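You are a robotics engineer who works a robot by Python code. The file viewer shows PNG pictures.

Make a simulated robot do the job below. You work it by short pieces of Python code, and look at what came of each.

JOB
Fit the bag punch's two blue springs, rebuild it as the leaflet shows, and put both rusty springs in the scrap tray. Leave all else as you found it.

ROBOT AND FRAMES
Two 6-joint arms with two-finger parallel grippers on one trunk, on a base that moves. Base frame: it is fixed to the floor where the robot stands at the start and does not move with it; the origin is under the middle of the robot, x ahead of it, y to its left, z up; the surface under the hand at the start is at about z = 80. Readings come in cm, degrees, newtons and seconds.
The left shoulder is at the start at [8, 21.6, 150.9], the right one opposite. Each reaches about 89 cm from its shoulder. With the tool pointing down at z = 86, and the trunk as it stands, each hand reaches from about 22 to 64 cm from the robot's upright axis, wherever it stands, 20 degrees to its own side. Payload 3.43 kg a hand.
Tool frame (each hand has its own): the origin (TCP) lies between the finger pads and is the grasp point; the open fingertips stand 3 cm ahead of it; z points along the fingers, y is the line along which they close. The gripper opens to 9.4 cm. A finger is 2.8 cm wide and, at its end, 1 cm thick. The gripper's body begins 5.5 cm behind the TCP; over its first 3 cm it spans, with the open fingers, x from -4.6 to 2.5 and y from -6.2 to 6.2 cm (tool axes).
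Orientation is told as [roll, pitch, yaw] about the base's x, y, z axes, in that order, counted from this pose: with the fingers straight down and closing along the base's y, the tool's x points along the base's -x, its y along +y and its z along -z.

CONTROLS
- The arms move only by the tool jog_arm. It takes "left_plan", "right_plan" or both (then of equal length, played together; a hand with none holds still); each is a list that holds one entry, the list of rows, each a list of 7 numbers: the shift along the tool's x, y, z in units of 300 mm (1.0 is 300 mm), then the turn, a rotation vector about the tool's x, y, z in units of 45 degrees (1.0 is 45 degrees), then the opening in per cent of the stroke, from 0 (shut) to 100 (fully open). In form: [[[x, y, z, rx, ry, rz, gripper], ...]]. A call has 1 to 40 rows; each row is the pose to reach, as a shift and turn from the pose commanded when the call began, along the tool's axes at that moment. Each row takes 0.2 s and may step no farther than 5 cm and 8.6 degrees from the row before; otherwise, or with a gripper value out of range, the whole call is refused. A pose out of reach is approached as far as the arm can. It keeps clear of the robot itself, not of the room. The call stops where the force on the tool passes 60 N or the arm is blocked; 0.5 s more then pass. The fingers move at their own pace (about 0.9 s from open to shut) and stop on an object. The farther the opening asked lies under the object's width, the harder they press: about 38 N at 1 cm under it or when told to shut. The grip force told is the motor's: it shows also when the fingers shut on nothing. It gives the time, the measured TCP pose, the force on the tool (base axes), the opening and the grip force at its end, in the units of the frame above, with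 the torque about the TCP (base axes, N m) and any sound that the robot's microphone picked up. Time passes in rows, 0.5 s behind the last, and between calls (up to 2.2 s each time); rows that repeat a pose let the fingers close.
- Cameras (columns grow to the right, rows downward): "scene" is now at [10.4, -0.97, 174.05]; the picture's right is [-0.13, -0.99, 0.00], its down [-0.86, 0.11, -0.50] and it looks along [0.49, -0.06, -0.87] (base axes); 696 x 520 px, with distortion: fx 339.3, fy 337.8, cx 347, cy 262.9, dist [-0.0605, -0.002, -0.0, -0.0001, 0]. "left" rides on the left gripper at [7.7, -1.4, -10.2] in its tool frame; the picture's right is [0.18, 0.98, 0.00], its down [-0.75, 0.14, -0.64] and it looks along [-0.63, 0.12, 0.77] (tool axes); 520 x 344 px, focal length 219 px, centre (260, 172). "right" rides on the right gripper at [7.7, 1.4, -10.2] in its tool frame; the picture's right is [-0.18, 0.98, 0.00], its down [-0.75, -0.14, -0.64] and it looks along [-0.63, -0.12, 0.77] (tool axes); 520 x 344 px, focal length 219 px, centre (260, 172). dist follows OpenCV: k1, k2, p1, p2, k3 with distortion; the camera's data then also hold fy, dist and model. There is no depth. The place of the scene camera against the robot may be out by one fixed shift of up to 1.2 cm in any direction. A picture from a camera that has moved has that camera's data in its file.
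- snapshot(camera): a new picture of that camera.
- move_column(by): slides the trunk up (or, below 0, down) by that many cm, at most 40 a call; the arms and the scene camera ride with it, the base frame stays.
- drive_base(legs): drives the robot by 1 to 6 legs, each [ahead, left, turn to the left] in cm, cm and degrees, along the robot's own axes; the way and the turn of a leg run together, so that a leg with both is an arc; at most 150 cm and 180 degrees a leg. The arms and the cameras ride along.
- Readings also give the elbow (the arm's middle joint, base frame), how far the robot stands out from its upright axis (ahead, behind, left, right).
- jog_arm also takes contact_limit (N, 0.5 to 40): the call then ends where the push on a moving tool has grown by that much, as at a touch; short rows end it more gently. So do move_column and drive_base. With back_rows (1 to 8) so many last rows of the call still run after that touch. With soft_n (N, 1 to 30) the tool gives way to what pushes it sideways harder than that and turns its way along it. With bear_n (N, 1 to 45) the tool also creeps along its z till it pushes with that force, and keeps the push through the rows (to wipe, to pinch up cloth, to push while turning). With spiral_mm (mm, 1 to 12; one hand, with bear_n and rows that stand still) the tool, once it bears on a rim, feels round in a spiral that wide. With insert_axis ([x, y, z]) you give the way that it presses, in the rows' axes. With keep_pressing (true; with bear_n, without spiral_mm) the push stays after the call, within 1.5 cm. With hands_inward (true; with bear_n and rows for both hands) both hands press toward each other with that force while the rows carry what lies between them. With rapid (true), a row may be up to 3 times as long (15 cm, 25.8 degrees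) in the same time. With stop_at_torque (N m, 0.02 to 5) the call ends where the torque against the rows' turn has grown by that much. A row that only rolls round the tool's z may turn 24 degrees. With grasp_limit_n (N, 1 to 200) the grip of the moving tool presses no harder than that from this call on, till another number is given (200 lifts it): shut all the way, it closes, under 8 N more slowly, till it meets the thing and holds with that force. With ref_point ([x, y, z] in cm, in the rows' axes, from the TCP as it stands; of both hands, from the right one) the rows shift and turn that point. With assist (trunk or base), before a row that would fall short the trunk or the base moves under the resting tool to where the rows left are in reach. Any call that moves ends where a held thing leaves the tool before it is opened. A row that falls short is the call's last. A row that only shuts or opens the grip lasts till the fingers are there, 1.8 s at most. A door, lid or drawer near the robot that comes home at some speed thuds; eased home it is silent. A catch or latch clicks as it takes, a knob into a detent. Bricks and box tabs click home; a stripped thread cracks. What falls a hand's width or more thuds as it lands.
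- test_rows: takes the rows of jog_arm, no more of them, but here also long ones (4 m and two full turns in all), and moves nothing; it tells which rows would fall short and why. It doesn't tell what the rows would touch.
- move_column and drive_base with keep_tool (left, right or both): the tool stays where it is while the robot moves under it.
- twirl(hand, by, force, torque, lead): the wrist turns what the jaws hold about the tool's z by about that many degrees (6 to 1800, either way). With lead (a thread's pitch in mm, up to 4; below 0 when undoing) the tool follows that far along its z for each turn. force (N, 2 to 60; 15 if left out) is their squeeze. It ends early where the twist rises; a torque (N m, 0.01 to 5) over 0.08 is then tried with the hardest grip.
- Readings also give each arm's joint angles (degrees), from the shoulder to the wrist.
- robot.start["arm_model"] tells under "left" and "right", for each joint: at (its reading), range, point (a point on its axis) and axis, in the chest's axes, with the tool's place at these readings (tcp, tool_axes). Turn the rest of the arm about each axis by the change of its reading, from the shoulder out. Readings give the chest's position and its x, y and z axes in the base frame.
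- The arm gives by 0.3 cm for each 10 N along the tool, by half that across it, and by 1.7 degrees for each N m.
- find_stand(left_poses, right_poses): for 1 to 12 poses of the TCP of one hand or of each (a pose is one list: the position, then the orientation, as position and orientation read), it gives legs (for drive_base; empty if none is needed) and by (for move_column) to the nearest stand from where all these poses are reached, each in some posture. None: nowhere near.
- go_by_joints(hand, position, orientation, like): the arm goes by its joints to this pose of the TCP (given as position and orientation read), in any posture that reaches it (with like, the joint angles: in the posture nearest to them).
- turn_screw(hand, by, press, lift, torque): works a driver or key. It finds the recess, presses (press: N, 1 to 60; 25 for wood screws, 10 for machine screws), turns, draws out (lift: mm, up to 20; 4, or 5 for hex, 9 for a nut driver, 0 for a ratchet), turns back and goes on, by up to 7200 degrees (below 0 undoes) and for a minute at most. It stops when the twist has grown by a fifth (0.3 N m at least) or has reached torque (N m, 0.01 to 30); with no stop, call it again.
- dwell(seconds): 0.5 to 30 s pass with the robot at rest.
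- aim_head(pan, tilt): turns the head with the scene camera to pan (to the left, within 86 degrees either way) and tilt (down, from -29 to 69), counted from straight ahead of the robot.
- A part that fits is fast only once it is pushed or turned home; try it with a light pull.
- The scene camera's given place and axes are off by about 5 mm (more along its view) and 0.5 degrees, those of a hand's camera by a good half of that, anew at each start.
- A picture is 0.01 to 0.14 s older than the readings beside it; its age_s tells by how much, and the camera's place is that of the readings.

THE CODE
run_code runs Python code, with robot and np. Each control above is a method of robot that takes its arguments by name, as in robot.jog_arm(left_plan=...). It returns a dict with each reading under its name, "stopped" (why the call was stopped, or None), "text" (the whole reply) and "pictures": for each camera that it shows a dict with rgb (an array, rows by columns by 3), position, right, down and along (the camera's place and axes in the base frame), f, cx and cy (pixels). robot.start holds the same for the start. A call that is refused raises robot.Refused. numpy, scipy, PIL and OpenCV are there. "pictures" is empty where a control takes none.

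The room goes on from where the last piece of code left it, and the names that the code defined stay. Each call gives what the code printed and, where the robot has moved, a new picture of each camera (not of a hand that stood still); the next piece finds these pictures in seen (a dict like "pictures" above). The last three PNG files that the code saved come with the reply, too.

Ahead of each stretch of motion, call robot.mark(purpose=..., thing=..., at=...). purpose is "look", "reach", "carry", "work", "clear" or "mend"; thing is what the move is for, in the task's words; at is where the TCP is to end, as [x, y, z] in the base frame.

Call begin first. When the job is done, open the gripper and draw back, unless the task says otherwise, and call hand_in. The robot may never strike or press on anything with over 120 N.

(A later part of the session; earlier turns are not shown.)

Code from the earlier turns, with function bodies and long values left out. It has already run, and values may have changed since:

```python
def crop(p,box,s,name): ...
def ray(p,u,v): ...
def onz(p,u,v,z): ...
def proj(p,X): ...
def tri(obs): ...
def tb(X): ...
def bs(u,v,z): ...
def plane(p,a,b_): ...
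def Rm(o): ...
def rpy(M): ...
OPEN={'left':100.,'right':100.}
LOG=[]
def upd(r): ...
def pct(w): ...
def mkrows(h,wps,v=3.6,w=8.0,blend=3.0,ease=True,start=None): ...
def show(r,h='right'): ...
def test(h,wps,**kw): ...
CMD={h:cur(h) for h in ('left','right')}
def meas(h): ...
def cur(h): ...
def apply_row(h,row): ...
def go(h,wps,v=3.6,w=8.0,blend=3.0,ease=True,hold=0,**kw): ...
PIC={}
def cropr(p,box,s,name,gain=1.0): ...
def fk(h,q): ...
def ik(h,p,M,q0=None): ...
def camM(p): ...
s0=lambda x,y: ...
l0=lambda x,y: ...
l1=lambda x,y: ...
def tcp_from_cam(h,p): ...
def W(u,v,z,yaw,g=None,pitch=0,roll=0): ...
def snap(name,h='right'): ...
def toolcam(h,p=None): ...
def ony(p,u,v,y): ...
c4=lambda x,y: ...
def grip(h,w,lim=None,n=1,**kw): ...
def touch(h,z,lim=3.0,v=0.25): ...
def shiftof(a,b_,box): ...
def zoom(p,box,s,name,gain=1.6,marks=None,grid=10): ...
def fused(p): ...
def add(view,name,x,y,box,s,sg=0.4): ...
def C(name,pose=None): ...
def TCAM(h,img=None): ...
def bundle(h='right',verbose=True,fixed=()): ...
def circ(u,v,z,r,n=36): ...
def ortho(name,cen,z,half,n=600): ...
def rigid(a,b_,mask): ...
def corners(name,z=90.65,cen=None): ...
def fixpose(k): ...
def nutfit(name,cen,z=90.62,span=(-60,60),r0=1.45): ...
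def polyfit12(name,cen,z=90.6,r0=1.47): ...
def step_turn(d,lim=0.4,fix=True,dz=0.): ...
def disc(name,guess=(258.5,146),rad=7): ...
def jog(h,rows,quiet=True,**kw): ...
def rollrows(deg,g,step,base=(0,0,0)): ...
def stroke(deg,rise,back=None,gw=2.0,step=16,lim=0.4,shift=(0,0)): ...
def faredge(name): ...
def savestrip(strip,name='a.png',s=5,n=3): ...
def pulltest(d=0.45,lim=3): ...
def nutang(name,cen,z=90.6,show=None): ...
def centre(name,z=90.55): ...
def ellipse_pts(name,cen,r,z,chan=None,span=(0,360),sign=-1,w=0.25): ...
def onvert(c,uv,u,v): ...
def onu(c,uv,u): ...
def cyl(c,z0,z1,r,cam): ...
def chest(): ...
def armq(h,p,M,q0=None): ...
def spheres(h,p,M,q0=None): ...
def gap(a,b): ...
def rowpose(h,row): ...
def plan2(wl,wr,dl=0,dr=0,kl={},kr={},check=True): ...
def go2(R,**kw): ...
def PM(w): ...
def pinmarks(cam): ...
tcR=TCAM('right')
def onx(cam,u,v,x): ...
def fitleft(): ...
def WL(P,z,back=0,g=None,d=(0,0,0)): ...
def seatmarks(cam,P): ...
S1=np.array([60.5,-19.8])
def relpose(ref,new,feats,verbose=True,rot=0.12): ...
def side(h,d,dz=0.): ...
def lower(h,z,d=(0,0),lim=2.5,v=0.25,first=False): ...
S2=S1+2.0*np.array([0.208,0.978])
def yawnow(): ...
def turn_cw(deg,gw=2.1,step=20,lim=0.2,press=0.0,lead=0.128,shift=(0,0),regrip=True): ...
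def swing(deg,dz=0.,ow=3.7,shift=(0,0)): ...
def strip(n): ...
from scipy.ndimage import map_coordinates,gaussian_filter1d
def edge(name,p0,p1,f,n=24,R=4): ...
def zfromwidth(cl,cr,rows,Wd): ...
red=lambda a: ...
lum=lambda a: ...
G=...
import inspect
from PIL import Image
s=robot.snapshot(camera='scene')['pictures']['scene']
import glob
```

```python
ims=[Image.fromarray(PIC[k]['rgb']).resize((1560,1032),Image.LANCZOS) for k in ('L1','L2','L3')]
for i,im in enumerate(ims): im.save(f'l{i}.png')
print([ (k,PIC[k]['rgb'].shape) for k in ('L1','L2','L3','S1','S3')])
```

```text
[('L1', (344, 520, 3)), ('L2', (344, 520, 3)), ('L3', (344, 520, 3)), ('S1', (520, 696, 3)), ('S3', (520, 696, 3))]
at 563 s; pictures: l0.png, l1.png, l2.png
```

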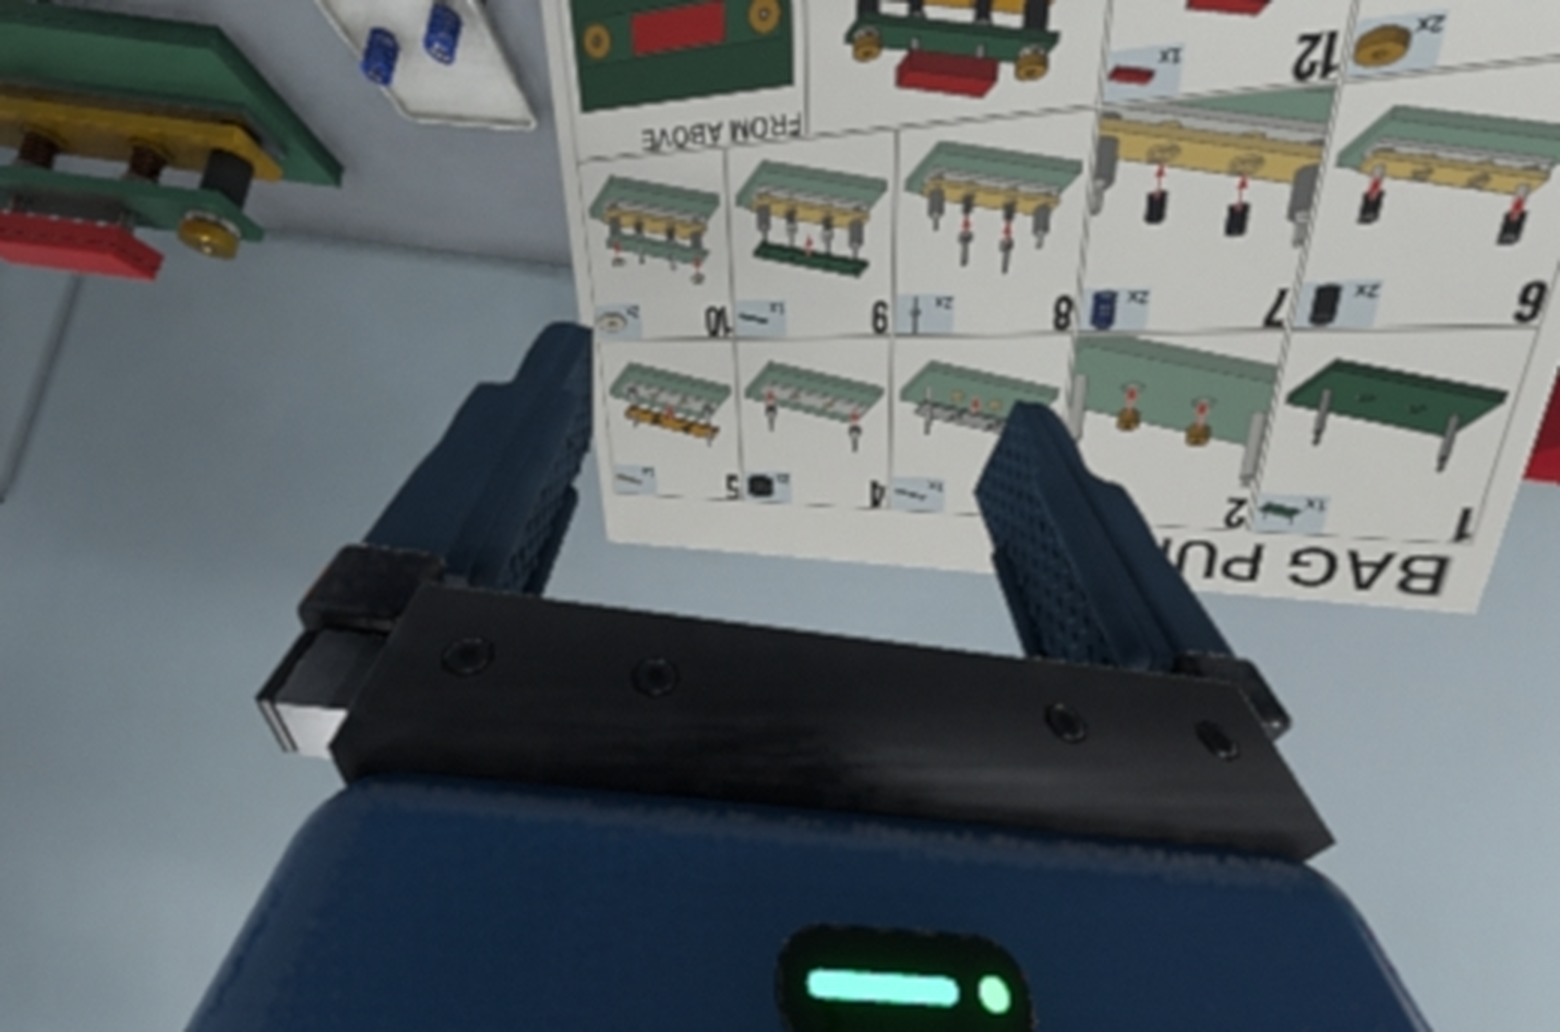

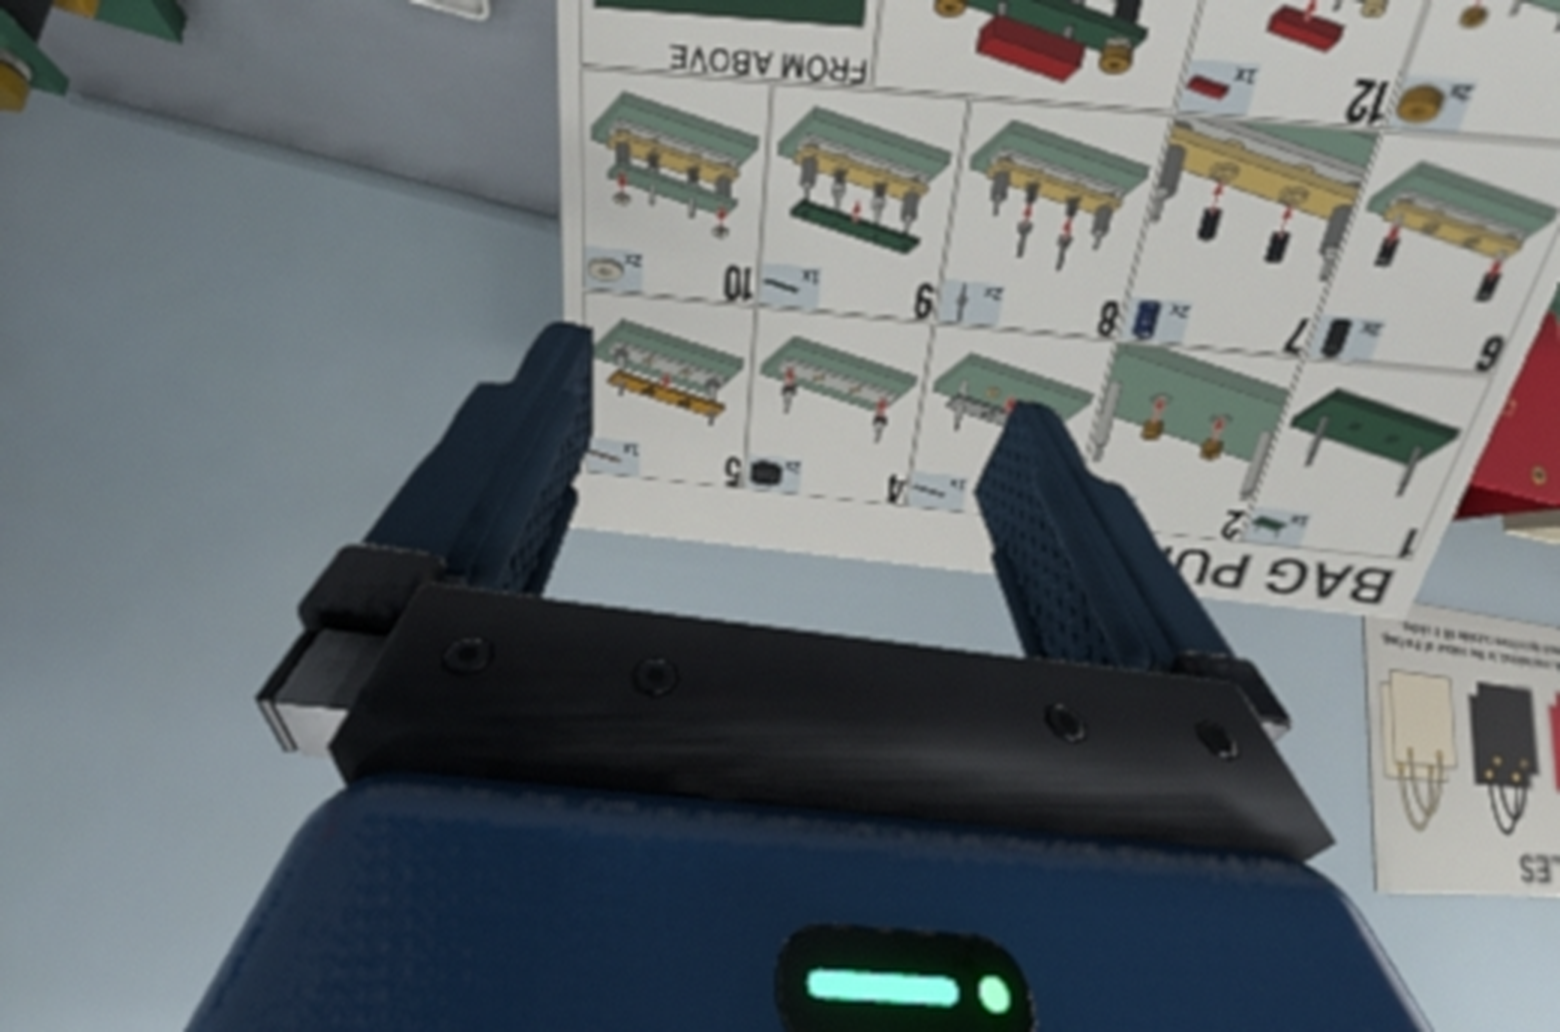

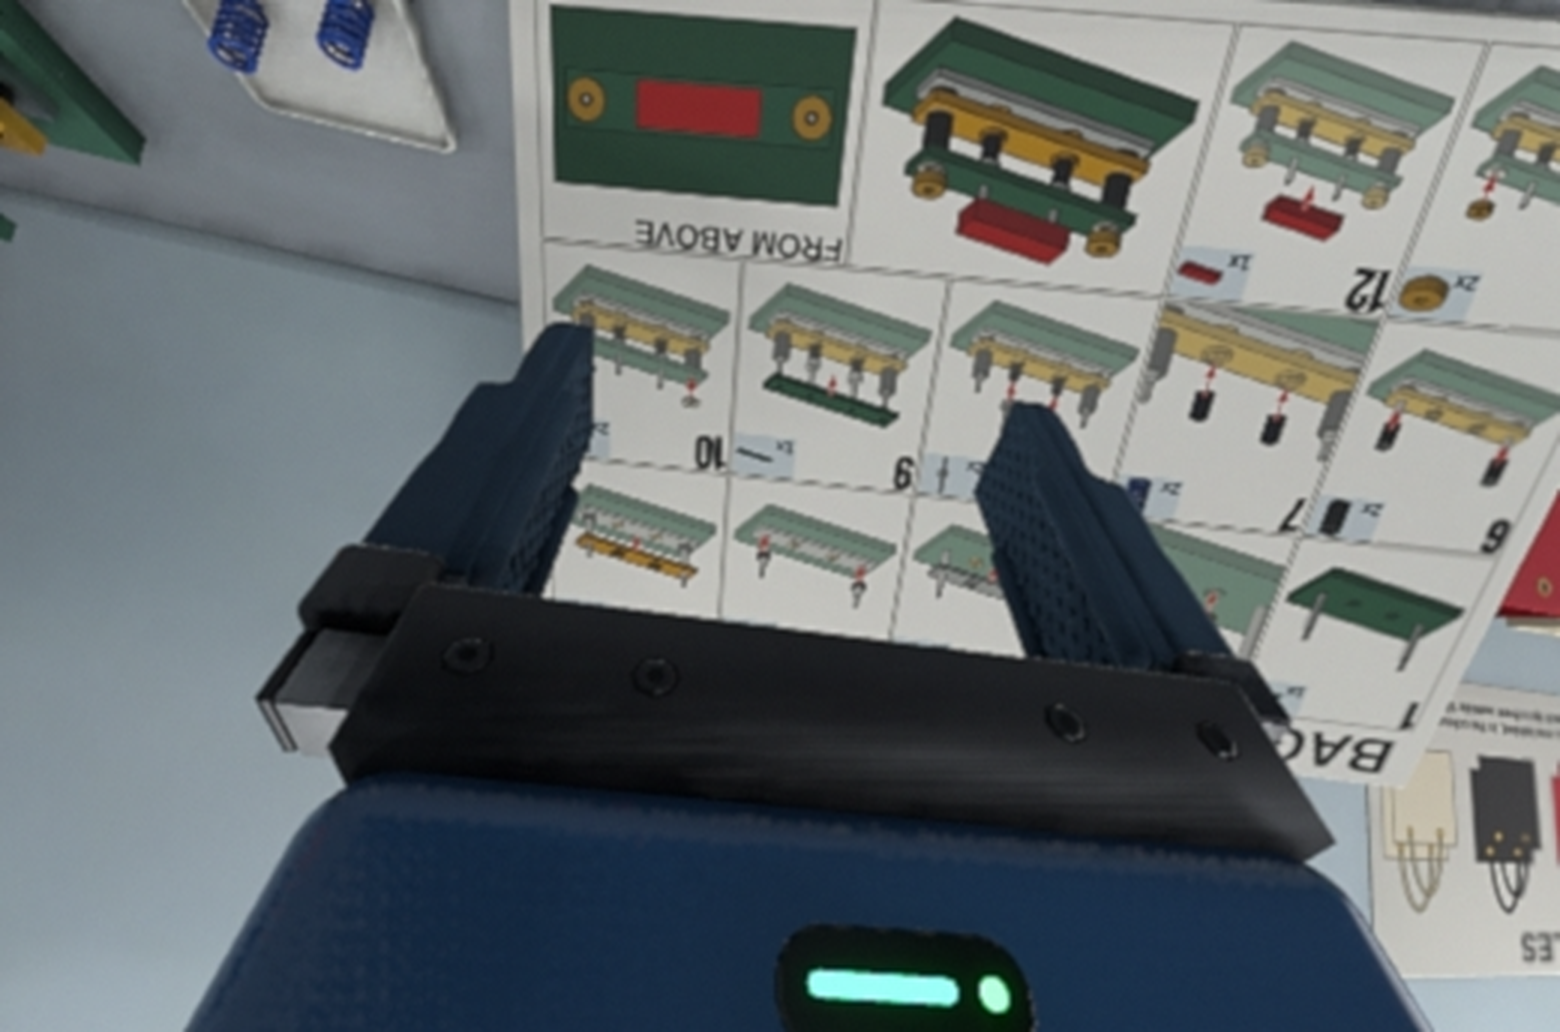

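```python
def ln(i):
    r=LOG[i]
    if 'right_position' not in r: return
    print(i,r['time_s'],tb(r['right_position']),'F',r['right_ft_force'],'T',r['right_torque'],'w',r['right_grip_width'],(r['stopped'] or '')[:50],[l for l in r['text'].split('\n') if 'ound' in l])
for i in range(0,14): ln(i)
print('...')
for i in range(len(LOG)-14,len(LOG)): ln(i)
print([ (i,LOG[i]['time_s'],[l for l in LOG[i]['text'].split('\n') if 'ound' in l]) for i in range(len(LOG)) if any('ound' in l for l in LOG[i]['text'].split('\n'))])
```

```text
0 2.0 [ 32.47 -32.62 103.14] F [-0.6, -0.7, 0.1] T [-0.02, 0.0, 0.0] w 9.42  []
1 8.4 [ 65.63 -34.09  98.38] F [-0.5, 0.1, 0.1] T [0.01, 0.0, 0.0] w 6.0  []
2 10.1 [ 65.28 -34.61  93.76] F [-0.5, -0.3, -0.1] T [0.0, -0.01, 0.0] w 4.79  []
3 11.5 [ 65.23 -34.6   93.79] F [0.3, 0.7, 1.8] T [-0.01, 0.02, -0.03] w 3.16  []
4 13.8 [ 65.32 -34.61  96.91] F [-0.4, -0.2, 0.0] T [-0.01, 0.0, -0.05] w 3.16  []
5 16.3 [ 40.09 -23.92  84.38] F [-0.1, -0.2, -0.2] T [0.02, 0.0, 0.02] w 3.16  []
6 18.3 [ 39.9  -23.93  83.11] F [0.2, -0.2, 1.3] T [-0.02, 0.07, -0.01] w 3.16 stopped in row 8 (right hand): the force on the to []
7 19.3 [ 40.12 -24.09  83.07] F [0.9, -0.2, 2.0] T [-0.02, -0.01, 0.0] w 4.34  []
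8 22.8 [ 65.4  -25.89  96.2 ] F [-0.6, 0.8, -0.9] T [0.0, -0.01, -0.01] w 5.43  []
9 24.0 [ 65.45 -26.09  92.46] F [0.5, -0.6, -0.9] T [-0.01, 0.02, 0.0] w 3.96  []
10 60.9 [ 65.32 -25.93  92.67] F [-0.2, -0.1, 0.6] T [-0.02, 0.0, -0.01] w 4.41  []
11 91.1 [ 65.3  -25.93  92.7 ] F [-0.3, 0.7, 0.1] T [0.02, 0.02, 0.01] w 4.51 the twist at the wrist rose to the torque asked fo []
12 91.9 [ 65.25 -25.93  92.58] F [1.4, 0.0, 0.8] T [0.15, 0.06, -0.01] w 2.7  []
13 92.8 [ 65.38 -26.01  92.71] F [-1.0, -0.1, 1.9] T [-0.17, -0.34, -0.06] w 2.7 stopped in row 3 (right hand): the torque grew by  []
...
202 529.0 [ 65.1  -43.59  92.61] F [0.5, 0.4, -0.1] T [-0.02, 0.02, 0.0] w 3.7  []
203 532.2 [ 65.21 -43.47  92.66] F [0.6, 2.8, 0.4] T [-0.02, 0.05, 0.03] w 2.84  []
204 535.2 [ 65.05 -43.57  92.68] F [0.3, 0.8, -0.2] T [-0.01, 0.01, 0.01] w 3.65  []
205 538.5 [ 65.11 -43.46  92.55] F [-1.1, 2.7, 0.3] T [-0.03, -0.02, 0.06] w 2.89  []
206 541.6 [ 65.11 -43.63  92.64] F [-0.3, 0.3, -0.6] T [-0.01, -0.01, 0.03] w 3.68  []
207 548.4 [ 65.22 -43.45  92.46] F [0.0, 0.6, 1.7] T [0.04, -0.03, -0.16] w 2.69 stopped in row 29 (right hand): the torque grew by []
208 549.8 [ 65.21 -43.46  92.46] F [0.1, -0.2, 1.0] T [0.0, 0.03, 0.59] w 2.81  []
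209 550.5 [ 65.21 -43.46  92.41] F [0.3, 0.0, -0.7] T [-0.02, 0.04, 0.0] w 3.93  []
210 554.3 [ 39.88 -24.12  83.1 ] F [-0.5, 0.3, -1.6] T [-0.02, 0.02, 0.01] w 4.58  []
211 555.5 [ 39.9  -24.13  83.32] F [-0.6, 0.4, 1.0] T [-0.01, 0.0, 0.04] w 3.13  []
212 558.5 [ 65.05 -34.76  95.59] F [-0.5, 1.2, -0.4] T [0.02, 0.02, -0.01] w 3.13  []
213 561.1 [ 65.19 -34.68  94.27] F [0.1, -1.6, 19.4] T [0.02, 0.02, 0.03] w 3.13  []
214 561.8 [ 65.17 -34.7   94.28] F [-0.4, -0.1, 0.7] T [0.04, -0.02, 0.01] w 3.13  []
215 562.9 [ 65.13 -34.63  94.83] F [1.4, -0.6, -1.0] T [-0.01, 0.05, 0.01] w 3.13  []
[]
at 563 s; pictures: none, as the robot has not moved
```

```python
print(LOG[213]['text']); print(LOG[213].keys())
ks=set()
for r in LOG: ks|=set(r.keys())
print(ks)
import re
for i,r in enumerate(LOG):
    for l in r['text'].split('\n'):
        if re.search('click|heard|thud|crack|micro|snap',l): print(i,r['time_s'],l[:200])
for i in range(120,195): ln(i)
```

```text
obot x, y, heading', 'strokes', 'pictures', 'left_finger_force', 'right_position', 'chest axes', 'right_elbow', 'head pan, tilt', 'chest position', 'right_joint angles', 'stopped in row 29 (right hand)', 'left_mean force', 'text', 'stopped in row 3 (right hand)', 'left_torque', 'stopped in row 7 (right hand)', 'stopped in row 11 (right hand)', 'stopped in row 8 (right hand)', 'left_ft_force', 'stopped in row 6 (right hand)', 'right_finger_force', 'stands out', 'right_grip_width', 'left_position', 'stopped in row 12 (right hand)', 'stopped in row 9 (right hand)', 'time_s', 'stopped', 'right_ft_force', 'right_torque', "right joints allow a turn about the tool's z of", 'stopped in row 11 (left hand)', "left joints allow a turn about the tool's z of", 'left_elbow', 'stopped in row 7 (left hand)', 'stopped in row 4 (right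 hand)'}
120 327.7 [ 53.71 -35.44  83.01] F [0.6, -0.3, 0.6] T [0.0, -0.02, 0.0] w 4.97  []
121 332.0 [ 45.47 -40.97  93.08] F [0.3, 0.1, -0.8] T [-0.03, -0.03, 0.01] w 4.97  []
122 333.9 [ 45.49 -40.98  93.07] F [-0.2, -0.1, 0.7] T [0.01, -0.02, -0.01] w 4.97  []
123 334.7 [ 45.49 -40.98  93.08] F [0.0, -0.4, 0.7] T [0.04, -0.03, 0.04] w 4.97  []
124 337.6 [ 45.5  -40.98  93.07] F [0.0, 0.9, 0.5] T [0.0, -0.02, -0.01] w 4.97  []
125 341.7 [ 65.06 -38.18  88.19] F [0.3, -0.4, 0.1] T [-0.02, -0.02, -0.05] w 2.72  []
126 342.6 [ 65.18 -38.18  88.24] F [-0.1, -0.3, -0.8] T [-0.02, 0.03, -0.01] w 1.54  []
127 345.4 [ 60.44 -19.83  84.23] F [0.0, -0.3, 1.2] T [0.0, 0.02, 0.0] w 1.54  []
128 346.8 [ 60.37 -19.63  83.72] F [0.1, 0.4, 1.5] T [-0.01, 0.03, 0.0] w 1.54 stopped in row 3 (right hand): the force on the to []
129 347.6 [ 60.39 -19.63  83.68] F [-0.4, -0.6, -0.4] T [-0.01, 0.03, 0.04] w 2.82  []
130 349.8 [ 58.61 -12.72  84.03] F [0.6, -0.2, -0.8] T [-0.03, -0.01, 0.0] w 2.82  []
131 350.5 [ 58.56 -12.62  84.07] F [0.2, 0.0, 0.2] T [-0.03, 0.0, 0.0] w 1.54  []
132 353.8 [ 65.2  -38.25  89.07] F [0.5, -0.1, -0.2] T [0.0, -0.03, 0.0] w 1.54  []
133 355.5 [ 65.31 -38.23  88.09] F [-0.6, -0.5, 0.8] T [-0.03, 0.03, -0.03] w 1.54 stopped in row 6 (right hand): the force on the to []
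134 356.2 [ 65.17 -38.15  88.16] F [-0.6, -0.4, 0.4] T [0.0, 0.0, -0.01] w 2.81  []
135 360.5 [ 45.35 -40.88  92.91] F [0.1, 0.3, -0.5] T [0.0, 0.03, 0.02] w 4.92  []
136 363.2 [ 45.38 -40.91  92.89] F [0.1, -0.7, 0.1] T [0.02, -0.01, 0.01] w 4.92 stopped in row 11 (left hand): the force on the to []
137 364.5 [ 45.34 -40.9   92.91] F [0.6, -0.2, 0.7] T [-0.02, -0.04, 0.0] w 4.92 stopped in row 4 (left hand): the force on the too []
138 366.8 [ 45.33 -40.89  92.92] F [0.7, -0.9, 0.7] T [0.0, -0.01, -0.02] w 4.92 stopped in row 7 (left hand): the force on the too []
139 367.6 [ 45.36 -40.89  92.91] F [-0.2, 0.7, -0.1] T [0.0, 0.0, -0.03] w 4.92  []
140 370.0 [ 45.35 -40.89  92.91] F [-0.1, -0.3, -0.2] T [-0.01, 0.0, 0.0] w 4.92  []
141 371.0 [ 45.37 -40.89  92.91] F [-0.8, -1.3, -0.5] T [0.02, 0.01, 0.01] w 4.92  []
142 373.5 [ 45.37 -40.89  92.9 ] F [0.1, 0.4, -0.3] T [-0.03, 0.02, 0.02] w 4.92  []
143 377.6 [ 65.28 -31.25  88.1 ] F [-0.7, -0.3, 0.0] T [0.0, -0.01, -0.01] w 2.86  []
144 378.2 [ 65.29 -31.26  88.07] F [0.1, 0.1, 1.4] T [0.04, -0.01, -0.01] w 1.56  []
145 380.9 [ 60.9  -17.72  84.1 ] F [0.2, 0.1, -0.3] T [-0.03, -0.01, -0.02] w 1.56  []
146 382.4 [ 60.87 -17.75  83.46] F [-0.2, 0.5, 0.7] T [0.0, 0.04, 0.02] w 1.56 stopped in row 4 (right hand): the force on the to []
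147 383.2 [ 60.87 -17.75  83.42] F [-0.3, 0.5, 0.9] T [0.0, -0.01, -0.04] w 2.84  []
148 385.6 [56.51 -8.18 84.13] F [-1.3, -0.1, -0.3] T [0.0, -0.04, 0.03] w 2.84  []
149 386.3 [56.5  -8.39 84.04] F [0.1, -0.6, 0.1] T [0.02, -0.04, 0.01] w 1.57  []
150 389.3 [ 65.39 -31.25  89.18] F [-0.5, 0.5, -0.8] T [-0.01, -0.04, -0.02] w 1.56  []
151 391.1 [ 65.31 -31.16  88.3 ] F [-0.5, -0.2, 1.6] T [0.02, -0.05, 0.01] w 1.56 stopped in row 6 (right hand): the force on the to []
152 391.8 [ 65.33 -31.16  88.25] F [0.6, 0.3, -1.3] T [0.02, -0.03, 0.0] w 2.73  []
153 395.7 [ 45.43 -38.43  93.03] F [0.2, 0.8, 1.0] T [-0.04, 0.0, -0.01] w 5.0  []
154 399.3 [ 45.42 -38.43  93.05] F [-0.8, -0.7, -0.5] T [-0.03, 0.02, 0.0] w 5.0 stopped in row 14 (left hand): the force on the to []
155 400.1 [ 45.42 -38.44  93.05] F [0.3, -0.4, 0.1] T [0.01, -0.01, 0.01] w 5.0  []
156 404.8 [ 53.78 -35.45  83.26] F [-0.1, 0.8, 0.7] T [-0.01, -0.03, 0.0] w 5.39  []
157 405.5 [ 53.69 -35.5   83.23] F [0.1, 0.6, -0.3] T [0.0, -0.02, -0.03] w 3.94  []
158 408.0 [ 65.24 -34.66  95.9 ] F [0.5, -0.4, -1.2] T [0.0, -0.02, -0.01] w 3.94  []
159 411.7 [ 65.28 -34.83  91.28] F [-0.8, -1.1, 0.4] T [0.01, 0.02, -0.01] w 3.94 stopped in row 14 (right hand): the force on the t []
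160 412.5 [ 65.31 -34.83  91.24] F [-0.1, -1.0, -0.2] T [-0.04, -0.02, 0.0] w 4.96  []
161 416.9 [ 47.01 -22.93  83.29] F [-0.2, 0.6, -0.3] T [0.04, 0.01, 0.04] w 3.67  []
162 417.4 [ 46.94 -23.07  83.1 ] F [-0.1, -0.2, -0.1] T [0.01, 0.0, 0.01] w 3.37  []
163 418.2 [ 46.95 -23.07  83.08] F [0.2, 0.4, 0.6] T [0.0, -0.01, 0.02] w 2.51  []
164 421.2 [ 64.98 -43.6   94.2 ] F [0.4, -0.3, 0.1] T [-0.02, 0.01, 0.02] w 2.51  []
165 422.5 [ 65.26 -43.56  94.06] F [0.9, 0.4, 0.7] T [0.0, 0.01, 0.01] w 2.51 stopped in row 4 (right hand): the force on the to []
166 423.0 [ 65.13 -43.74  93.91] F [0.1, 0.1, -0.9] T [0.0, -0.01, -0.02] w 2.51  []
167 424.0 [ 65.23 -43.55  93.88] F [-0.1, -0.5, -0.4] T [0.01, -0.02, 0.01] w 2.51 stopped in row 3 (right hand): the force on the to []
168 426.4 [ 65.14 -43.56  92.21] F [1.1, -0.8, 6.1] T [0.02, -0.03, 0.0] w 2.51  []
169 427.2 [ 65.09 -43.56  92.24] F [0.5, -1.1, 0.1] T [-0.04, -0.02, 0.0] w 3.52  []
170 430.8 [ 46.99 -16.89  83.07] F [-0.6, 0.0, 0.1] T [0.01, -0.01, 0.04] w 3.52  []
171 432.0 [ 47.04 -16.94  83.08] F [0.3, 0.3, -0.6] T [-0.02, 0.0, 0.02] w 2.51  []
172 435.0 [ 65.45 -25.71  94.08] F [-0.5, -0.2, -0.5] T [-0.02, -0.01, 0.02] w 2.48  []
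173 438.2 [ 65.34 -25.81  92.28] F [-0.7, -1.0, 1.9] T [-0.02, -0.03, -0.01] w 2.48 stopped in row 11 (right hand): the force on the t []
174 438.9 [ 65.35 -25.8   92.24] F [0.5, -0.7, -0.2] T [-0.02, 0.01, 0.02] w 3.5  []
175 441.4 [ 53.62 -19.4   83.04] F [-1.0, 0.8, 0.0] T [0.01, -0.03, 0.01] w 3.99  []
176 442.2 [ 53.19 -19.49  82.95] F [-0.9, 0.4, 0.5] T [0.0, 0.02, 0.0] w 2.7  []
177 444.7 [ 65.45 -25.95  94.17] F [-0.5, 0.2, -0.6] T [-0.01, 0.03, 0.01] w 2.7  []
178 447.3 [ 65.41 -25.97  93.13] F [-2.5, -0.4, 1.5] T [0.01, 0.04, -0.02] w 2.7 stopped in row 9 (right hand): the force on the to []
179 451.2 [ 65.38 -25.94  92.88] F [-3.4, 2.4, 2.5] T [0.12, 0.07, 0.02] w 2.7  []
180 456.1 [ 65.38 -26.04  92.91] F [0.1, 0.5, -0.6] T [0.0, 0.03, -0.01] w 3.71  []
181 460.4 [ 65.37 -25.87  92.74] F [-1.1, 1.5, -0.3] T [0.13, 0.08, 0.03] w 2.87  []
182 464.4 [ 65.42 -25.99  92.68] F [0.3, 0.3, -0.8] T [0.01, 0.0, 0.02] w 3.66  []
183 468.9 [ 65.34 -26.    92.53] F [-0.4, 1.9, 0.0] T [0.03, 0.12, 0.01] w 2.88  []
184 472.9 [ 65.38 -26.04  92.54] F [0.6, -0.4, -0.9] T [0.01, -0.01, 0.02] w 3.68  []
185 477.1 [ 65.46 -25.88  92.4 ] F [-0.2, 1.5, 0.7] T [0.27, 0.02, -0.01] w 2.73  []
186 481.9 [ 65.41 -26.05  92.63] F [-0.5, 0.5, 0.4] T [0.02, -0.01, 0.02] w 3.71  []
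187 485.1 [ 65.35 -25.99  92.55] F [-1.3, -0.7, 0.0] T [0.05, -0.01, -0.23] w 2.7 stopped in row 8 (right hand): the torque grew by  []
188 489.8 [ 65.29 -26.06  92.54] F [-0.7, 0.3, 1.0] T [-0.01, -0.13, -0.23] w 2.7 stopped in row 9 (right hand): the torque grew by  []
189 493.0 [ 65.26 -26.03  92.53] F [-0.7, 3.0, -0.9] T [-0.16, -0.06, 0.73] w 2.71  []
190 494.0 [ 65.31 -26.06  92.52] F [-0.8, 0.1, -0.9] T [0.03, -0.02, -0.02] w 3.91  []
191 496.7 [ 47.36 -29.25  83.2 ] F [0.3, -0.6, 0.4] T [0.0, -0.02, -0.01] w 3.92  []
192 498.0 [ 47.46 -29.12  83.11] F [-0.3, -1.0, 0.8] T [0.02, 0.02, 0.0] w 2.7  []
193 501.0 [ 65.1  -43.59  94.4 ] F [0.3, 0.0, 0.3] T [0.01, 0.01, 0.0] w 2.7  []
194 503.6 [ 65.09 -43.54  93.2 ] F [1.0, 0.3, 1.4] T [0.01, 0.06, -0.03] w 2.7 stopped in row 9 (right hand): the force on the to []
at 563 s; pictures: none, as the robot has not moved
```

```python
robot.mark(purpose='work',thing='red handle',at=[float(a) for a in bs(65.2,-34.65,94.25)])
g=OPEN['right'];p0,M0=CMD['right']
zs=[95.15,95.4,95.25,94.95,94.65,94.35,94.05,93.75,93.45,93.15,92.9,92.75,92.75]
rows=[[*(M0.T@np.array([0,0,z-p0[2]])/30),0,0,0,g] for z in zs]
r=jog('right',rows,quiet=False,contact_limit=36)
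print(r['text'][:900])
p=snap('R142')
```

```text
stopped: None | t 565.7 | pos [71.92, -17.42, 94.24] tb [ 65.39 -34.64  94.24] ori [0.5, 0.3, -76.4] F [-0.7, -2.5, 28.3] T [0.02, 0.06, -0.04] w 3.13 ff 37.0 j [-0.8, 23.3, 0.0, 79.6, 0.4, -102.5, 91.6] chest [10.83, -11.53, 142.8]
   > right joints allow a turn about the tool's z of: [80.0, -260.0]
time_s: 565.7
left_position: [38.9, 16.99, 99.11]
left_orientation: [0.1, -30.1, -27.8]
left_ft_force: [0.0, -0.4, 0.0]
left_torque: [0.0, 0.0, 0.02]
left_grip_width: 9.35
left_finger_force: 0.1
left_joint angles: [18.1, -23.6, 0.0, 135.9, 25.8, -95.7, -53.7]
left_elbow: [4.27, 5.39, 108.06]
right_position: [71.92, -17.42, 94.24]
right_orientation: [0.5, 0.3, -76.4]
right_ft_force: [-0.7, -2.5, 28.3]
right_torque: [0.02, 0.06, -0.04]
right_grip_width: 3.13
right_finger_force: 37.0
right_joint angles: [-0.8, 23.3, 0.0, 79.6, 0.4, -102.5, 91.6]
right_elbow: [41.18, -25.99, 111.15]
right joints allow a turn about the tool's z of: [80.0, -260.0]
trunk travel left (down, up): [-76.0, 8.0]
robot x, y, heading: [11.09, -11.49, 14.3]
stands out: [62.1, 40.4, 34.9, 37.4]
chest position: [10.83, -11.53, 142.8]
chest axes: [[0.9693, 0.2459, 0.0032], [-0.2459, 0.9693, -0.001], [-0.0033, 0.0002, 1.0]
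R142 cam-derived minus cmd [ 0.03 -0.14  1.52] [ 0.5  -0.51 -0.07]
at 566 s; pictures: scene, right, left
```

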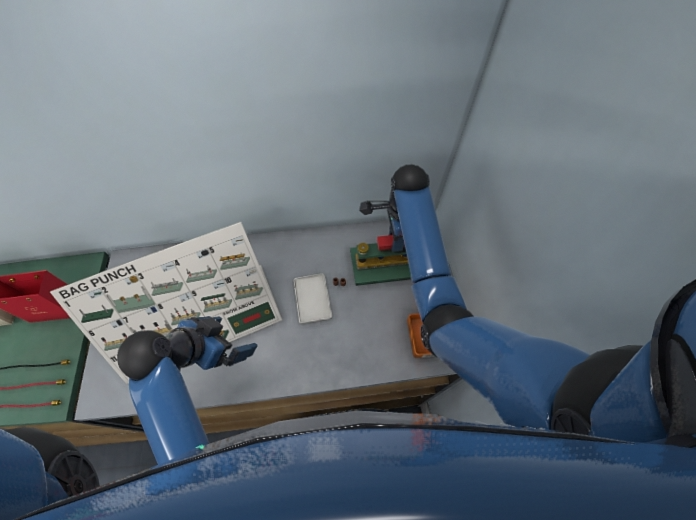

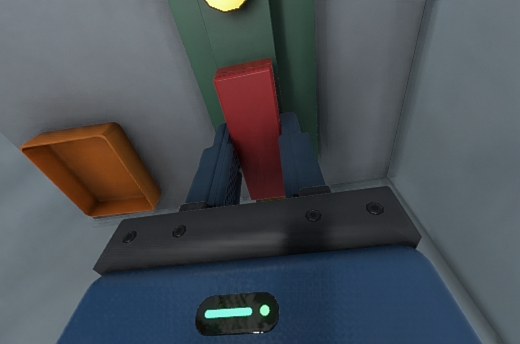

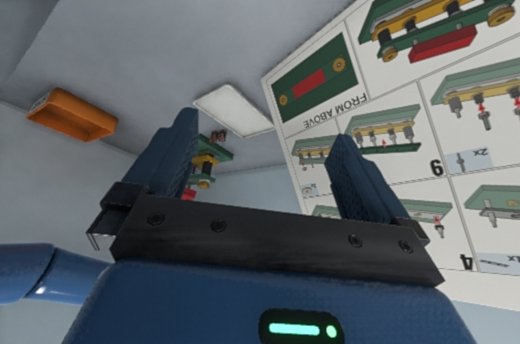

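```python
g=OPEN['right'];p0,M0=CMD['right']
zs=[93.25,93.75,94.1,94.22]
rows=[[*(M0.T@np.array([0,0,z-p0[2]])/30),0,0,0,g] for z in zs]
r=jog('right',rows,quiet=False)
p=snap('R143')
r=pulltest(0.3,3)
p=snap('R144')
```

```text
stopped: None | t 566.6 | pos [71.76, -17.47, 94.24] tb [ 65.22 -34.65  94.24] ori [-0.1, 0.3, -76.4] F [0.5, -0.9, 1.2] T [0.02, 0.0, 0.01] w 3.13 ff 37.3 j [-0.9, 23.0, 0.0, 80.5, 0.4, -103.5, 91.6] chest [11.16, -11.4, 142.88]
   > right joints allow a turn about the tool's z of: [80.0, -260.0]
R143 cam-derived minus cmd [-0.09 -0.16  0.02] [ 0.42  0.16 -0.11]
pull: FREE 94.46 [0.4, -0.1, -1.3] None
R144 cam-derived minus cmd [-0.11 -0.18  0.03] [ 0.26  0.26 -0.06]
at 568 s; pictures: scene, left
```

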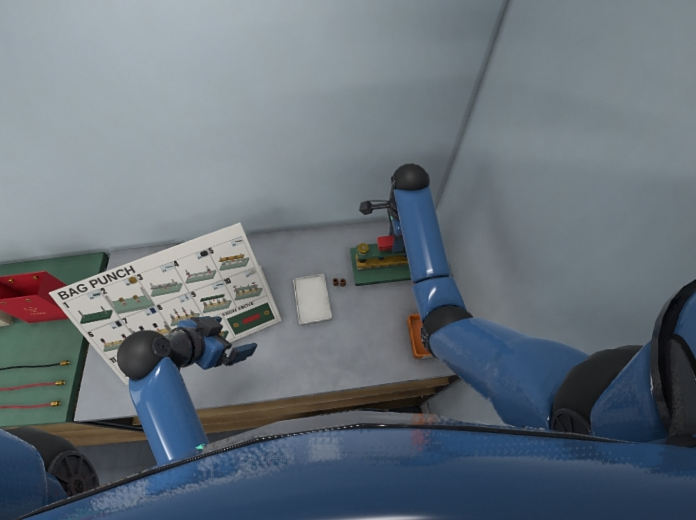

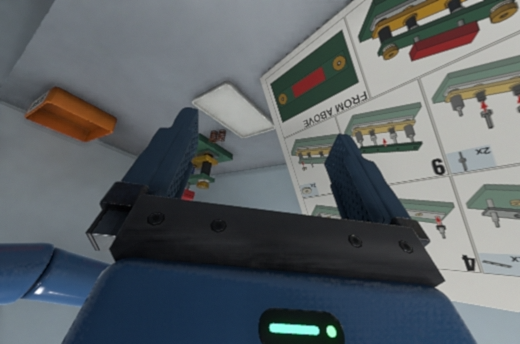

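```python
robot.mark(purpose='work',thing='red handle',at=[float(a) for a in bs(65.2,-34.65,94.24)])
g=OPEN['right'];p0,M0=CMD['right']
zs=[94.25,94.0,93.95]
rows=[[*(M0.T@np.array([0,0,z-p0[2]])/30),0,0,0,g] for z in zs]
r=jog('right',rows,quiet=False)
p=snap('R145')
print(S1,S2)
LE=-14
xh=np.array([np.sin(np.radians(12)),np.cos(np.radians(12))])
mid=(np.array(S1[:2])+np.array(S2[:2]))/2
G2=mid+0.58*xh;print(G2)
wps=[W(65.25,-34.52,97.6,-90.7),W(63.5,-25,97,-97,3.4,pitch=-8),W(G2[0]+0.15,G2[1]+0.7,91.5,-102,3.0,pitch=LE),W(G2[0]+0.1,G2[1]+0.45,87.0,-102,3.0,pitch=LE)]
test('right',wps+[W(G2[0],G2[1],83.7,-102,pitch=LE),W(G2[0],G2[1],86.5,-102,pitch=LE),W(52,-22,88,-102,pitch=LE),W(42.2,-40.5,88,-102,pitch=LE),W(42.2,-40.5,84,-102,pitch=LE),W(42.2,-40.5,92,-102,pitch=LE)])
R=plan2(None,wps)
```

```text
stopped: None | t 568.3 | pos [71.78, -17.48, 94.31] tb [ 65.24 -34.67  94.31] ori [0.0, 0.3, -76.4] F [0.2, -0.7, 5.9] T [0.0, -0.01, -0.02] w 3.13 ff 36.5 j [-0.9, 23.0, 0.0, 80.3, 0.3, -103.3, 91.6] chest [11.15, -11.58, 142.8]
   > right joints allow a turn about the tool's z of: [80.0, -260.0]
R145 cam-derived minus cmd [0.01 0.01 0.34] [ 0.36  0.13 -0.09]
[ 60.5 -19.8] [ 60.92 -17.84]
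[ 60.83 -18.25]
22 rows; every row is in reach
rows {'left': 1, 'right': 9} gap [32.6, 31.2, 28.8, 26.1, 23.5, 20.8, 19.0, 18.9, 18.8] wall 11.6 ikerr 0.0 q [ 18. -23.   0. 136.  26. -96. -54.] [-26.  27.   0.  60. -11. -96. 128.]
at 568 s; pictures: scene
```

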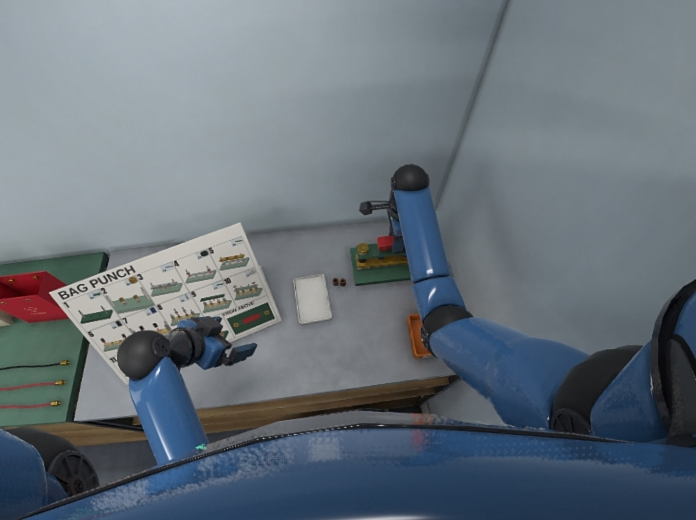

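```python
def tbv(X): return np.array(tb(X),float)
def boxpts(x0,x1,y0,y1,z0,z1,n=7):
    return np.array([[x,y,z] for x in np.linspace(x0,x1,n) for y in np.linspace(y0,y1,n) for z in np.linspace(z0,z1,n)])
def dbox(P,lo,hi): return np.linalg.norm(np.maximum(np.maximum(np.array(lo)-P,P-np.array(hi)),0),axis=1).min()
def clear_rows(rows):
    for q in rows:
        pp,M=rowpose('right',q);w=q[6]*9.4/100
        F=np.vstack([boxpts(-1.4,1.4,w/2,w/2+1.2,-5.5,3.2),boxpts(-1.4,1.4,-w/2-1.2,-w/2,-5.5,3.2)]);B=boxpts(-4.6,2.5,-6.2,6.2,-8.5,-5.5,9)
        out=[]
        for P in (F,B):
            X=np.array([tbv(pp+M@a) for a in P])
            out.append([round(float(dbox(X,lo,hi)),1) for lo,hi in (((63.6,-39.4,90.9),(66.8,-29.9,93.05)),((64,-27.3,89),(66.7,-24.55,90.6)),((63.1,-45.8,88),(67.3,-23.6,89)),((58.3,-47,79.9),(72,-22.3,82)))])
        print(tb(pp),round(w,1),'fingers',out[0],'body',out[1])
o=OPEN['right'];OPEN['right']=pct(4.6)
wps=[W(65.25,-34.52,97.9,-90.7,4.6),W(63.8,-25,97.3,-96,3.8,pitch=-7),W(G2[0]+0.15,G2[1]+0.7,92,-102,3.0,pitch=LE),W(G2[0]+0.1,G2[1]+0.45,87.0,-102,3.0,pitch=LE)]
rows=mkrows('right',wps,3.4,8,2.0,True);clear_rows(rows)
print();clear_rows(mkrows('right',[W(G2[0],G2[1],83.7,-102,3.0,pitch=LE)],3.4,8,2.0,True)[-1:])
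OPEN['right']=o
```

```text
[ 65.25 -34.52  95.56] 4.6 fingers [0.6, 6.1, 3.4, 10.4] body [8.0, 11.5, 12.1, 19.1]
[ 65.   -32.88  97.79] 4.5 fingers [1.6, 5.9, 5.6, 12.6] body [10.2, 13.0, 14.2, 21.2]
[ 64.52 -29.7   97.6 ] 4.2 fingers [1.3, 3.9, 5.3, 12.3] body [10.0, 12.3, 13.9, 20.9]
[ 64.03 -26.51  97.38] 3.9 fingers [1.9, 3.5, 5.1, 12.1] body [10.1, 12.0, 13.6, 20.6]
[ 63.27 -23.6   96.3 ] 3.6 fingers [4.1, 2.5, 4.0, 10.9] body [9.6, 11.2, 12.7, 19.4]
[ 62.32 -21.08  94.51] 3.4 fingers [6.4, 1.5, 2.6, 9.2] body [8.9, 9.8, 11.2, 17.8]
[ 61.37 -18.6   92.68] 3.1 fingers [8.8, 3.4, 2.6, 7.9] body [9.2, 8.6, 9.9, 16.5]
[ 60.96 -17.67  89.74] 3.0 fingers [10.2, 4.7, 3.4, 5.4] body [8.5, 6.1, 7.4, 13.8]
[ 60.94 -17.76  87.81] 3.0 fingers [10.6, 5.0, 3.9, 3.6] body [7.9, 4.4, 5.5, 11.9]
[ 60.93 -17.8   87.  ] 3.0 fingers [10.8, 5.2, 4.0, 2.9] body [7.8, 3.7, 4.7, 11.1]

[ 60.83 -18.25  83.7 ] 3.0 fingers [11.1, 5.5, 4.3, 1.4] body [7.3, 1.9, 1.5, 7.8]
at 568 s; pictures: none, as the robot has not moved
```

```python
robot.mark(purpose='clear',thing='red handle',at=[float(a) for a in bs(65.25,-34.52,97.9)])
r=grip('right',4.7)
p=snap('R146')
robot.mark(purpose='reach',thing='rusty springs',at=[float(a) for a in bs(G2[0],G2[1],83.7)])
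wps=[W(65.25,-34.52,98.1,-90.7,4.7),W(63.5,-23.5,97.3,-96,3.8,pitch=-7),W(G2[0]+0.15,G2[1]+0.7,92,-102,3.0,pitch=LE),W(G2[0]+0.1,G2[1]+0.45,87.0,-102,3.0,pitch=LE)]
r=go('right',wps,v=3.4,blend=2.0)
p=snap('R147')
Image.fromarray(p['rgb']).resize((1560,1032),Image.LANCZOS).save('a.png')
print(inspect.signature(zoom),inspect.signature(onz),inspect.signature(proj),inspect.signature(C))
```

```text
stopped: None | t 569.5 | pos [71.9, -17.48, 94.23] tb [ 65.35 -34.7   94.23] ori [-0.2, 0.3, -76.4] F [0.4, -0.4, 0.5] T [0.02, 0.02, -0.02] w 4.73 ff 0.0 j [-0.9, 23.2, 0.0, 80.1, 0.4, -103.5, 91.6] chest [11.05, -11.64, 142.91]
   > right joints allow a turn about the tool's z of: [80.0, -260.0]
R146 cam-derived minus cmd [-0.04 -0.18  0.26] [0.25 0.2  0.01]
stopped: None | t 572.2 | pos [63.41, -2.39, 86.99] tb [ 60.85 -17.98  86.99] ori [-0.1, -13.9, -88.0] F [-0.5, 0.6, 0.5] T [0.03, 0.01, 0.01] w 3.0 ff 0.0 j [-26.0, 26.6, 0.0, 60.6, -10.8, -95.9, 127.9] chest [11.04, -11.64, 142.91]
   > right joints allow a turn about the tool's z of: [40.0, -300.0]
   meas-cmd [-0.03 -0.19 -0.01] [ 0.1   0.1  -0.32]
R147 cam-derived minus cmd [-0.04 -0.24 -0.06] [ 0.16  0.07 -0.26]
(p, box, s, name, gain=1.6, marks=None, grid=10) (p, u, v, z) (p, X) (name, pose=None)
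at 572 s; pictures: scene, right, a.png
```

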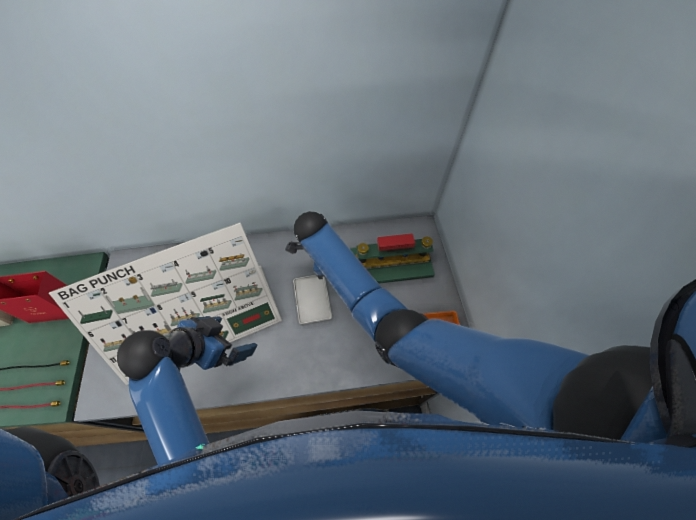

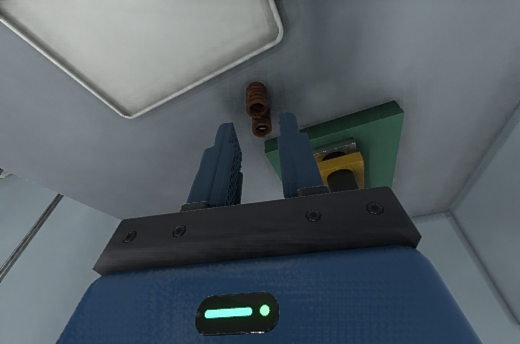

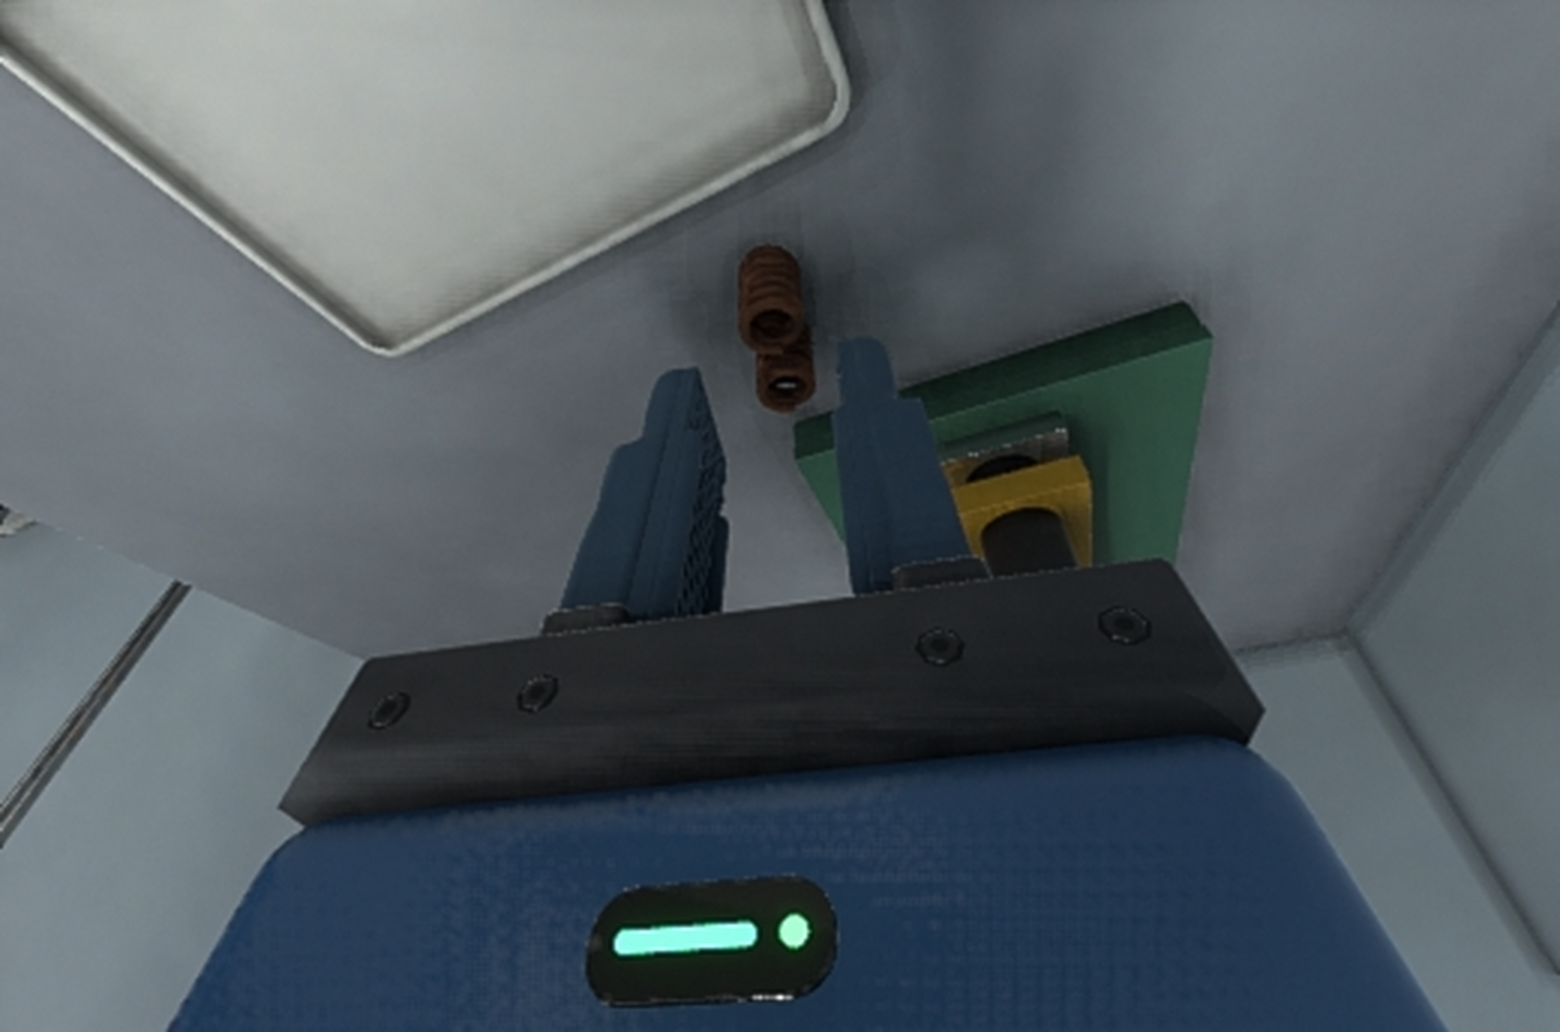

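```python
c=C('R147')
mk=[]
for S in (S1,S2):
    for z in (79.9,82.2):
        mk.append(proj(c,bs(S[0],S[1],z)))
print(mk)
zoom(PIC['R147'],(230,70,300,145),14,'a.png',2.2,marks=mk)
for px in ((771/3-0.5,323/3-0.5),(786/3-0.5,384/3-0.5)): print(tb(onz(c,px[0],px[1],82.2)))
```

```text
[array([[259.79, 111.19]]), array([[261.02, 129.8 ]]), array([[255.  ,  90.89]]), array([[255.94, 109.64]])]
[ 61.04 -17.66  82.2 ]
[ 60.63 -19.59  82.2 ]
at 572 s; pictures: a.png
```

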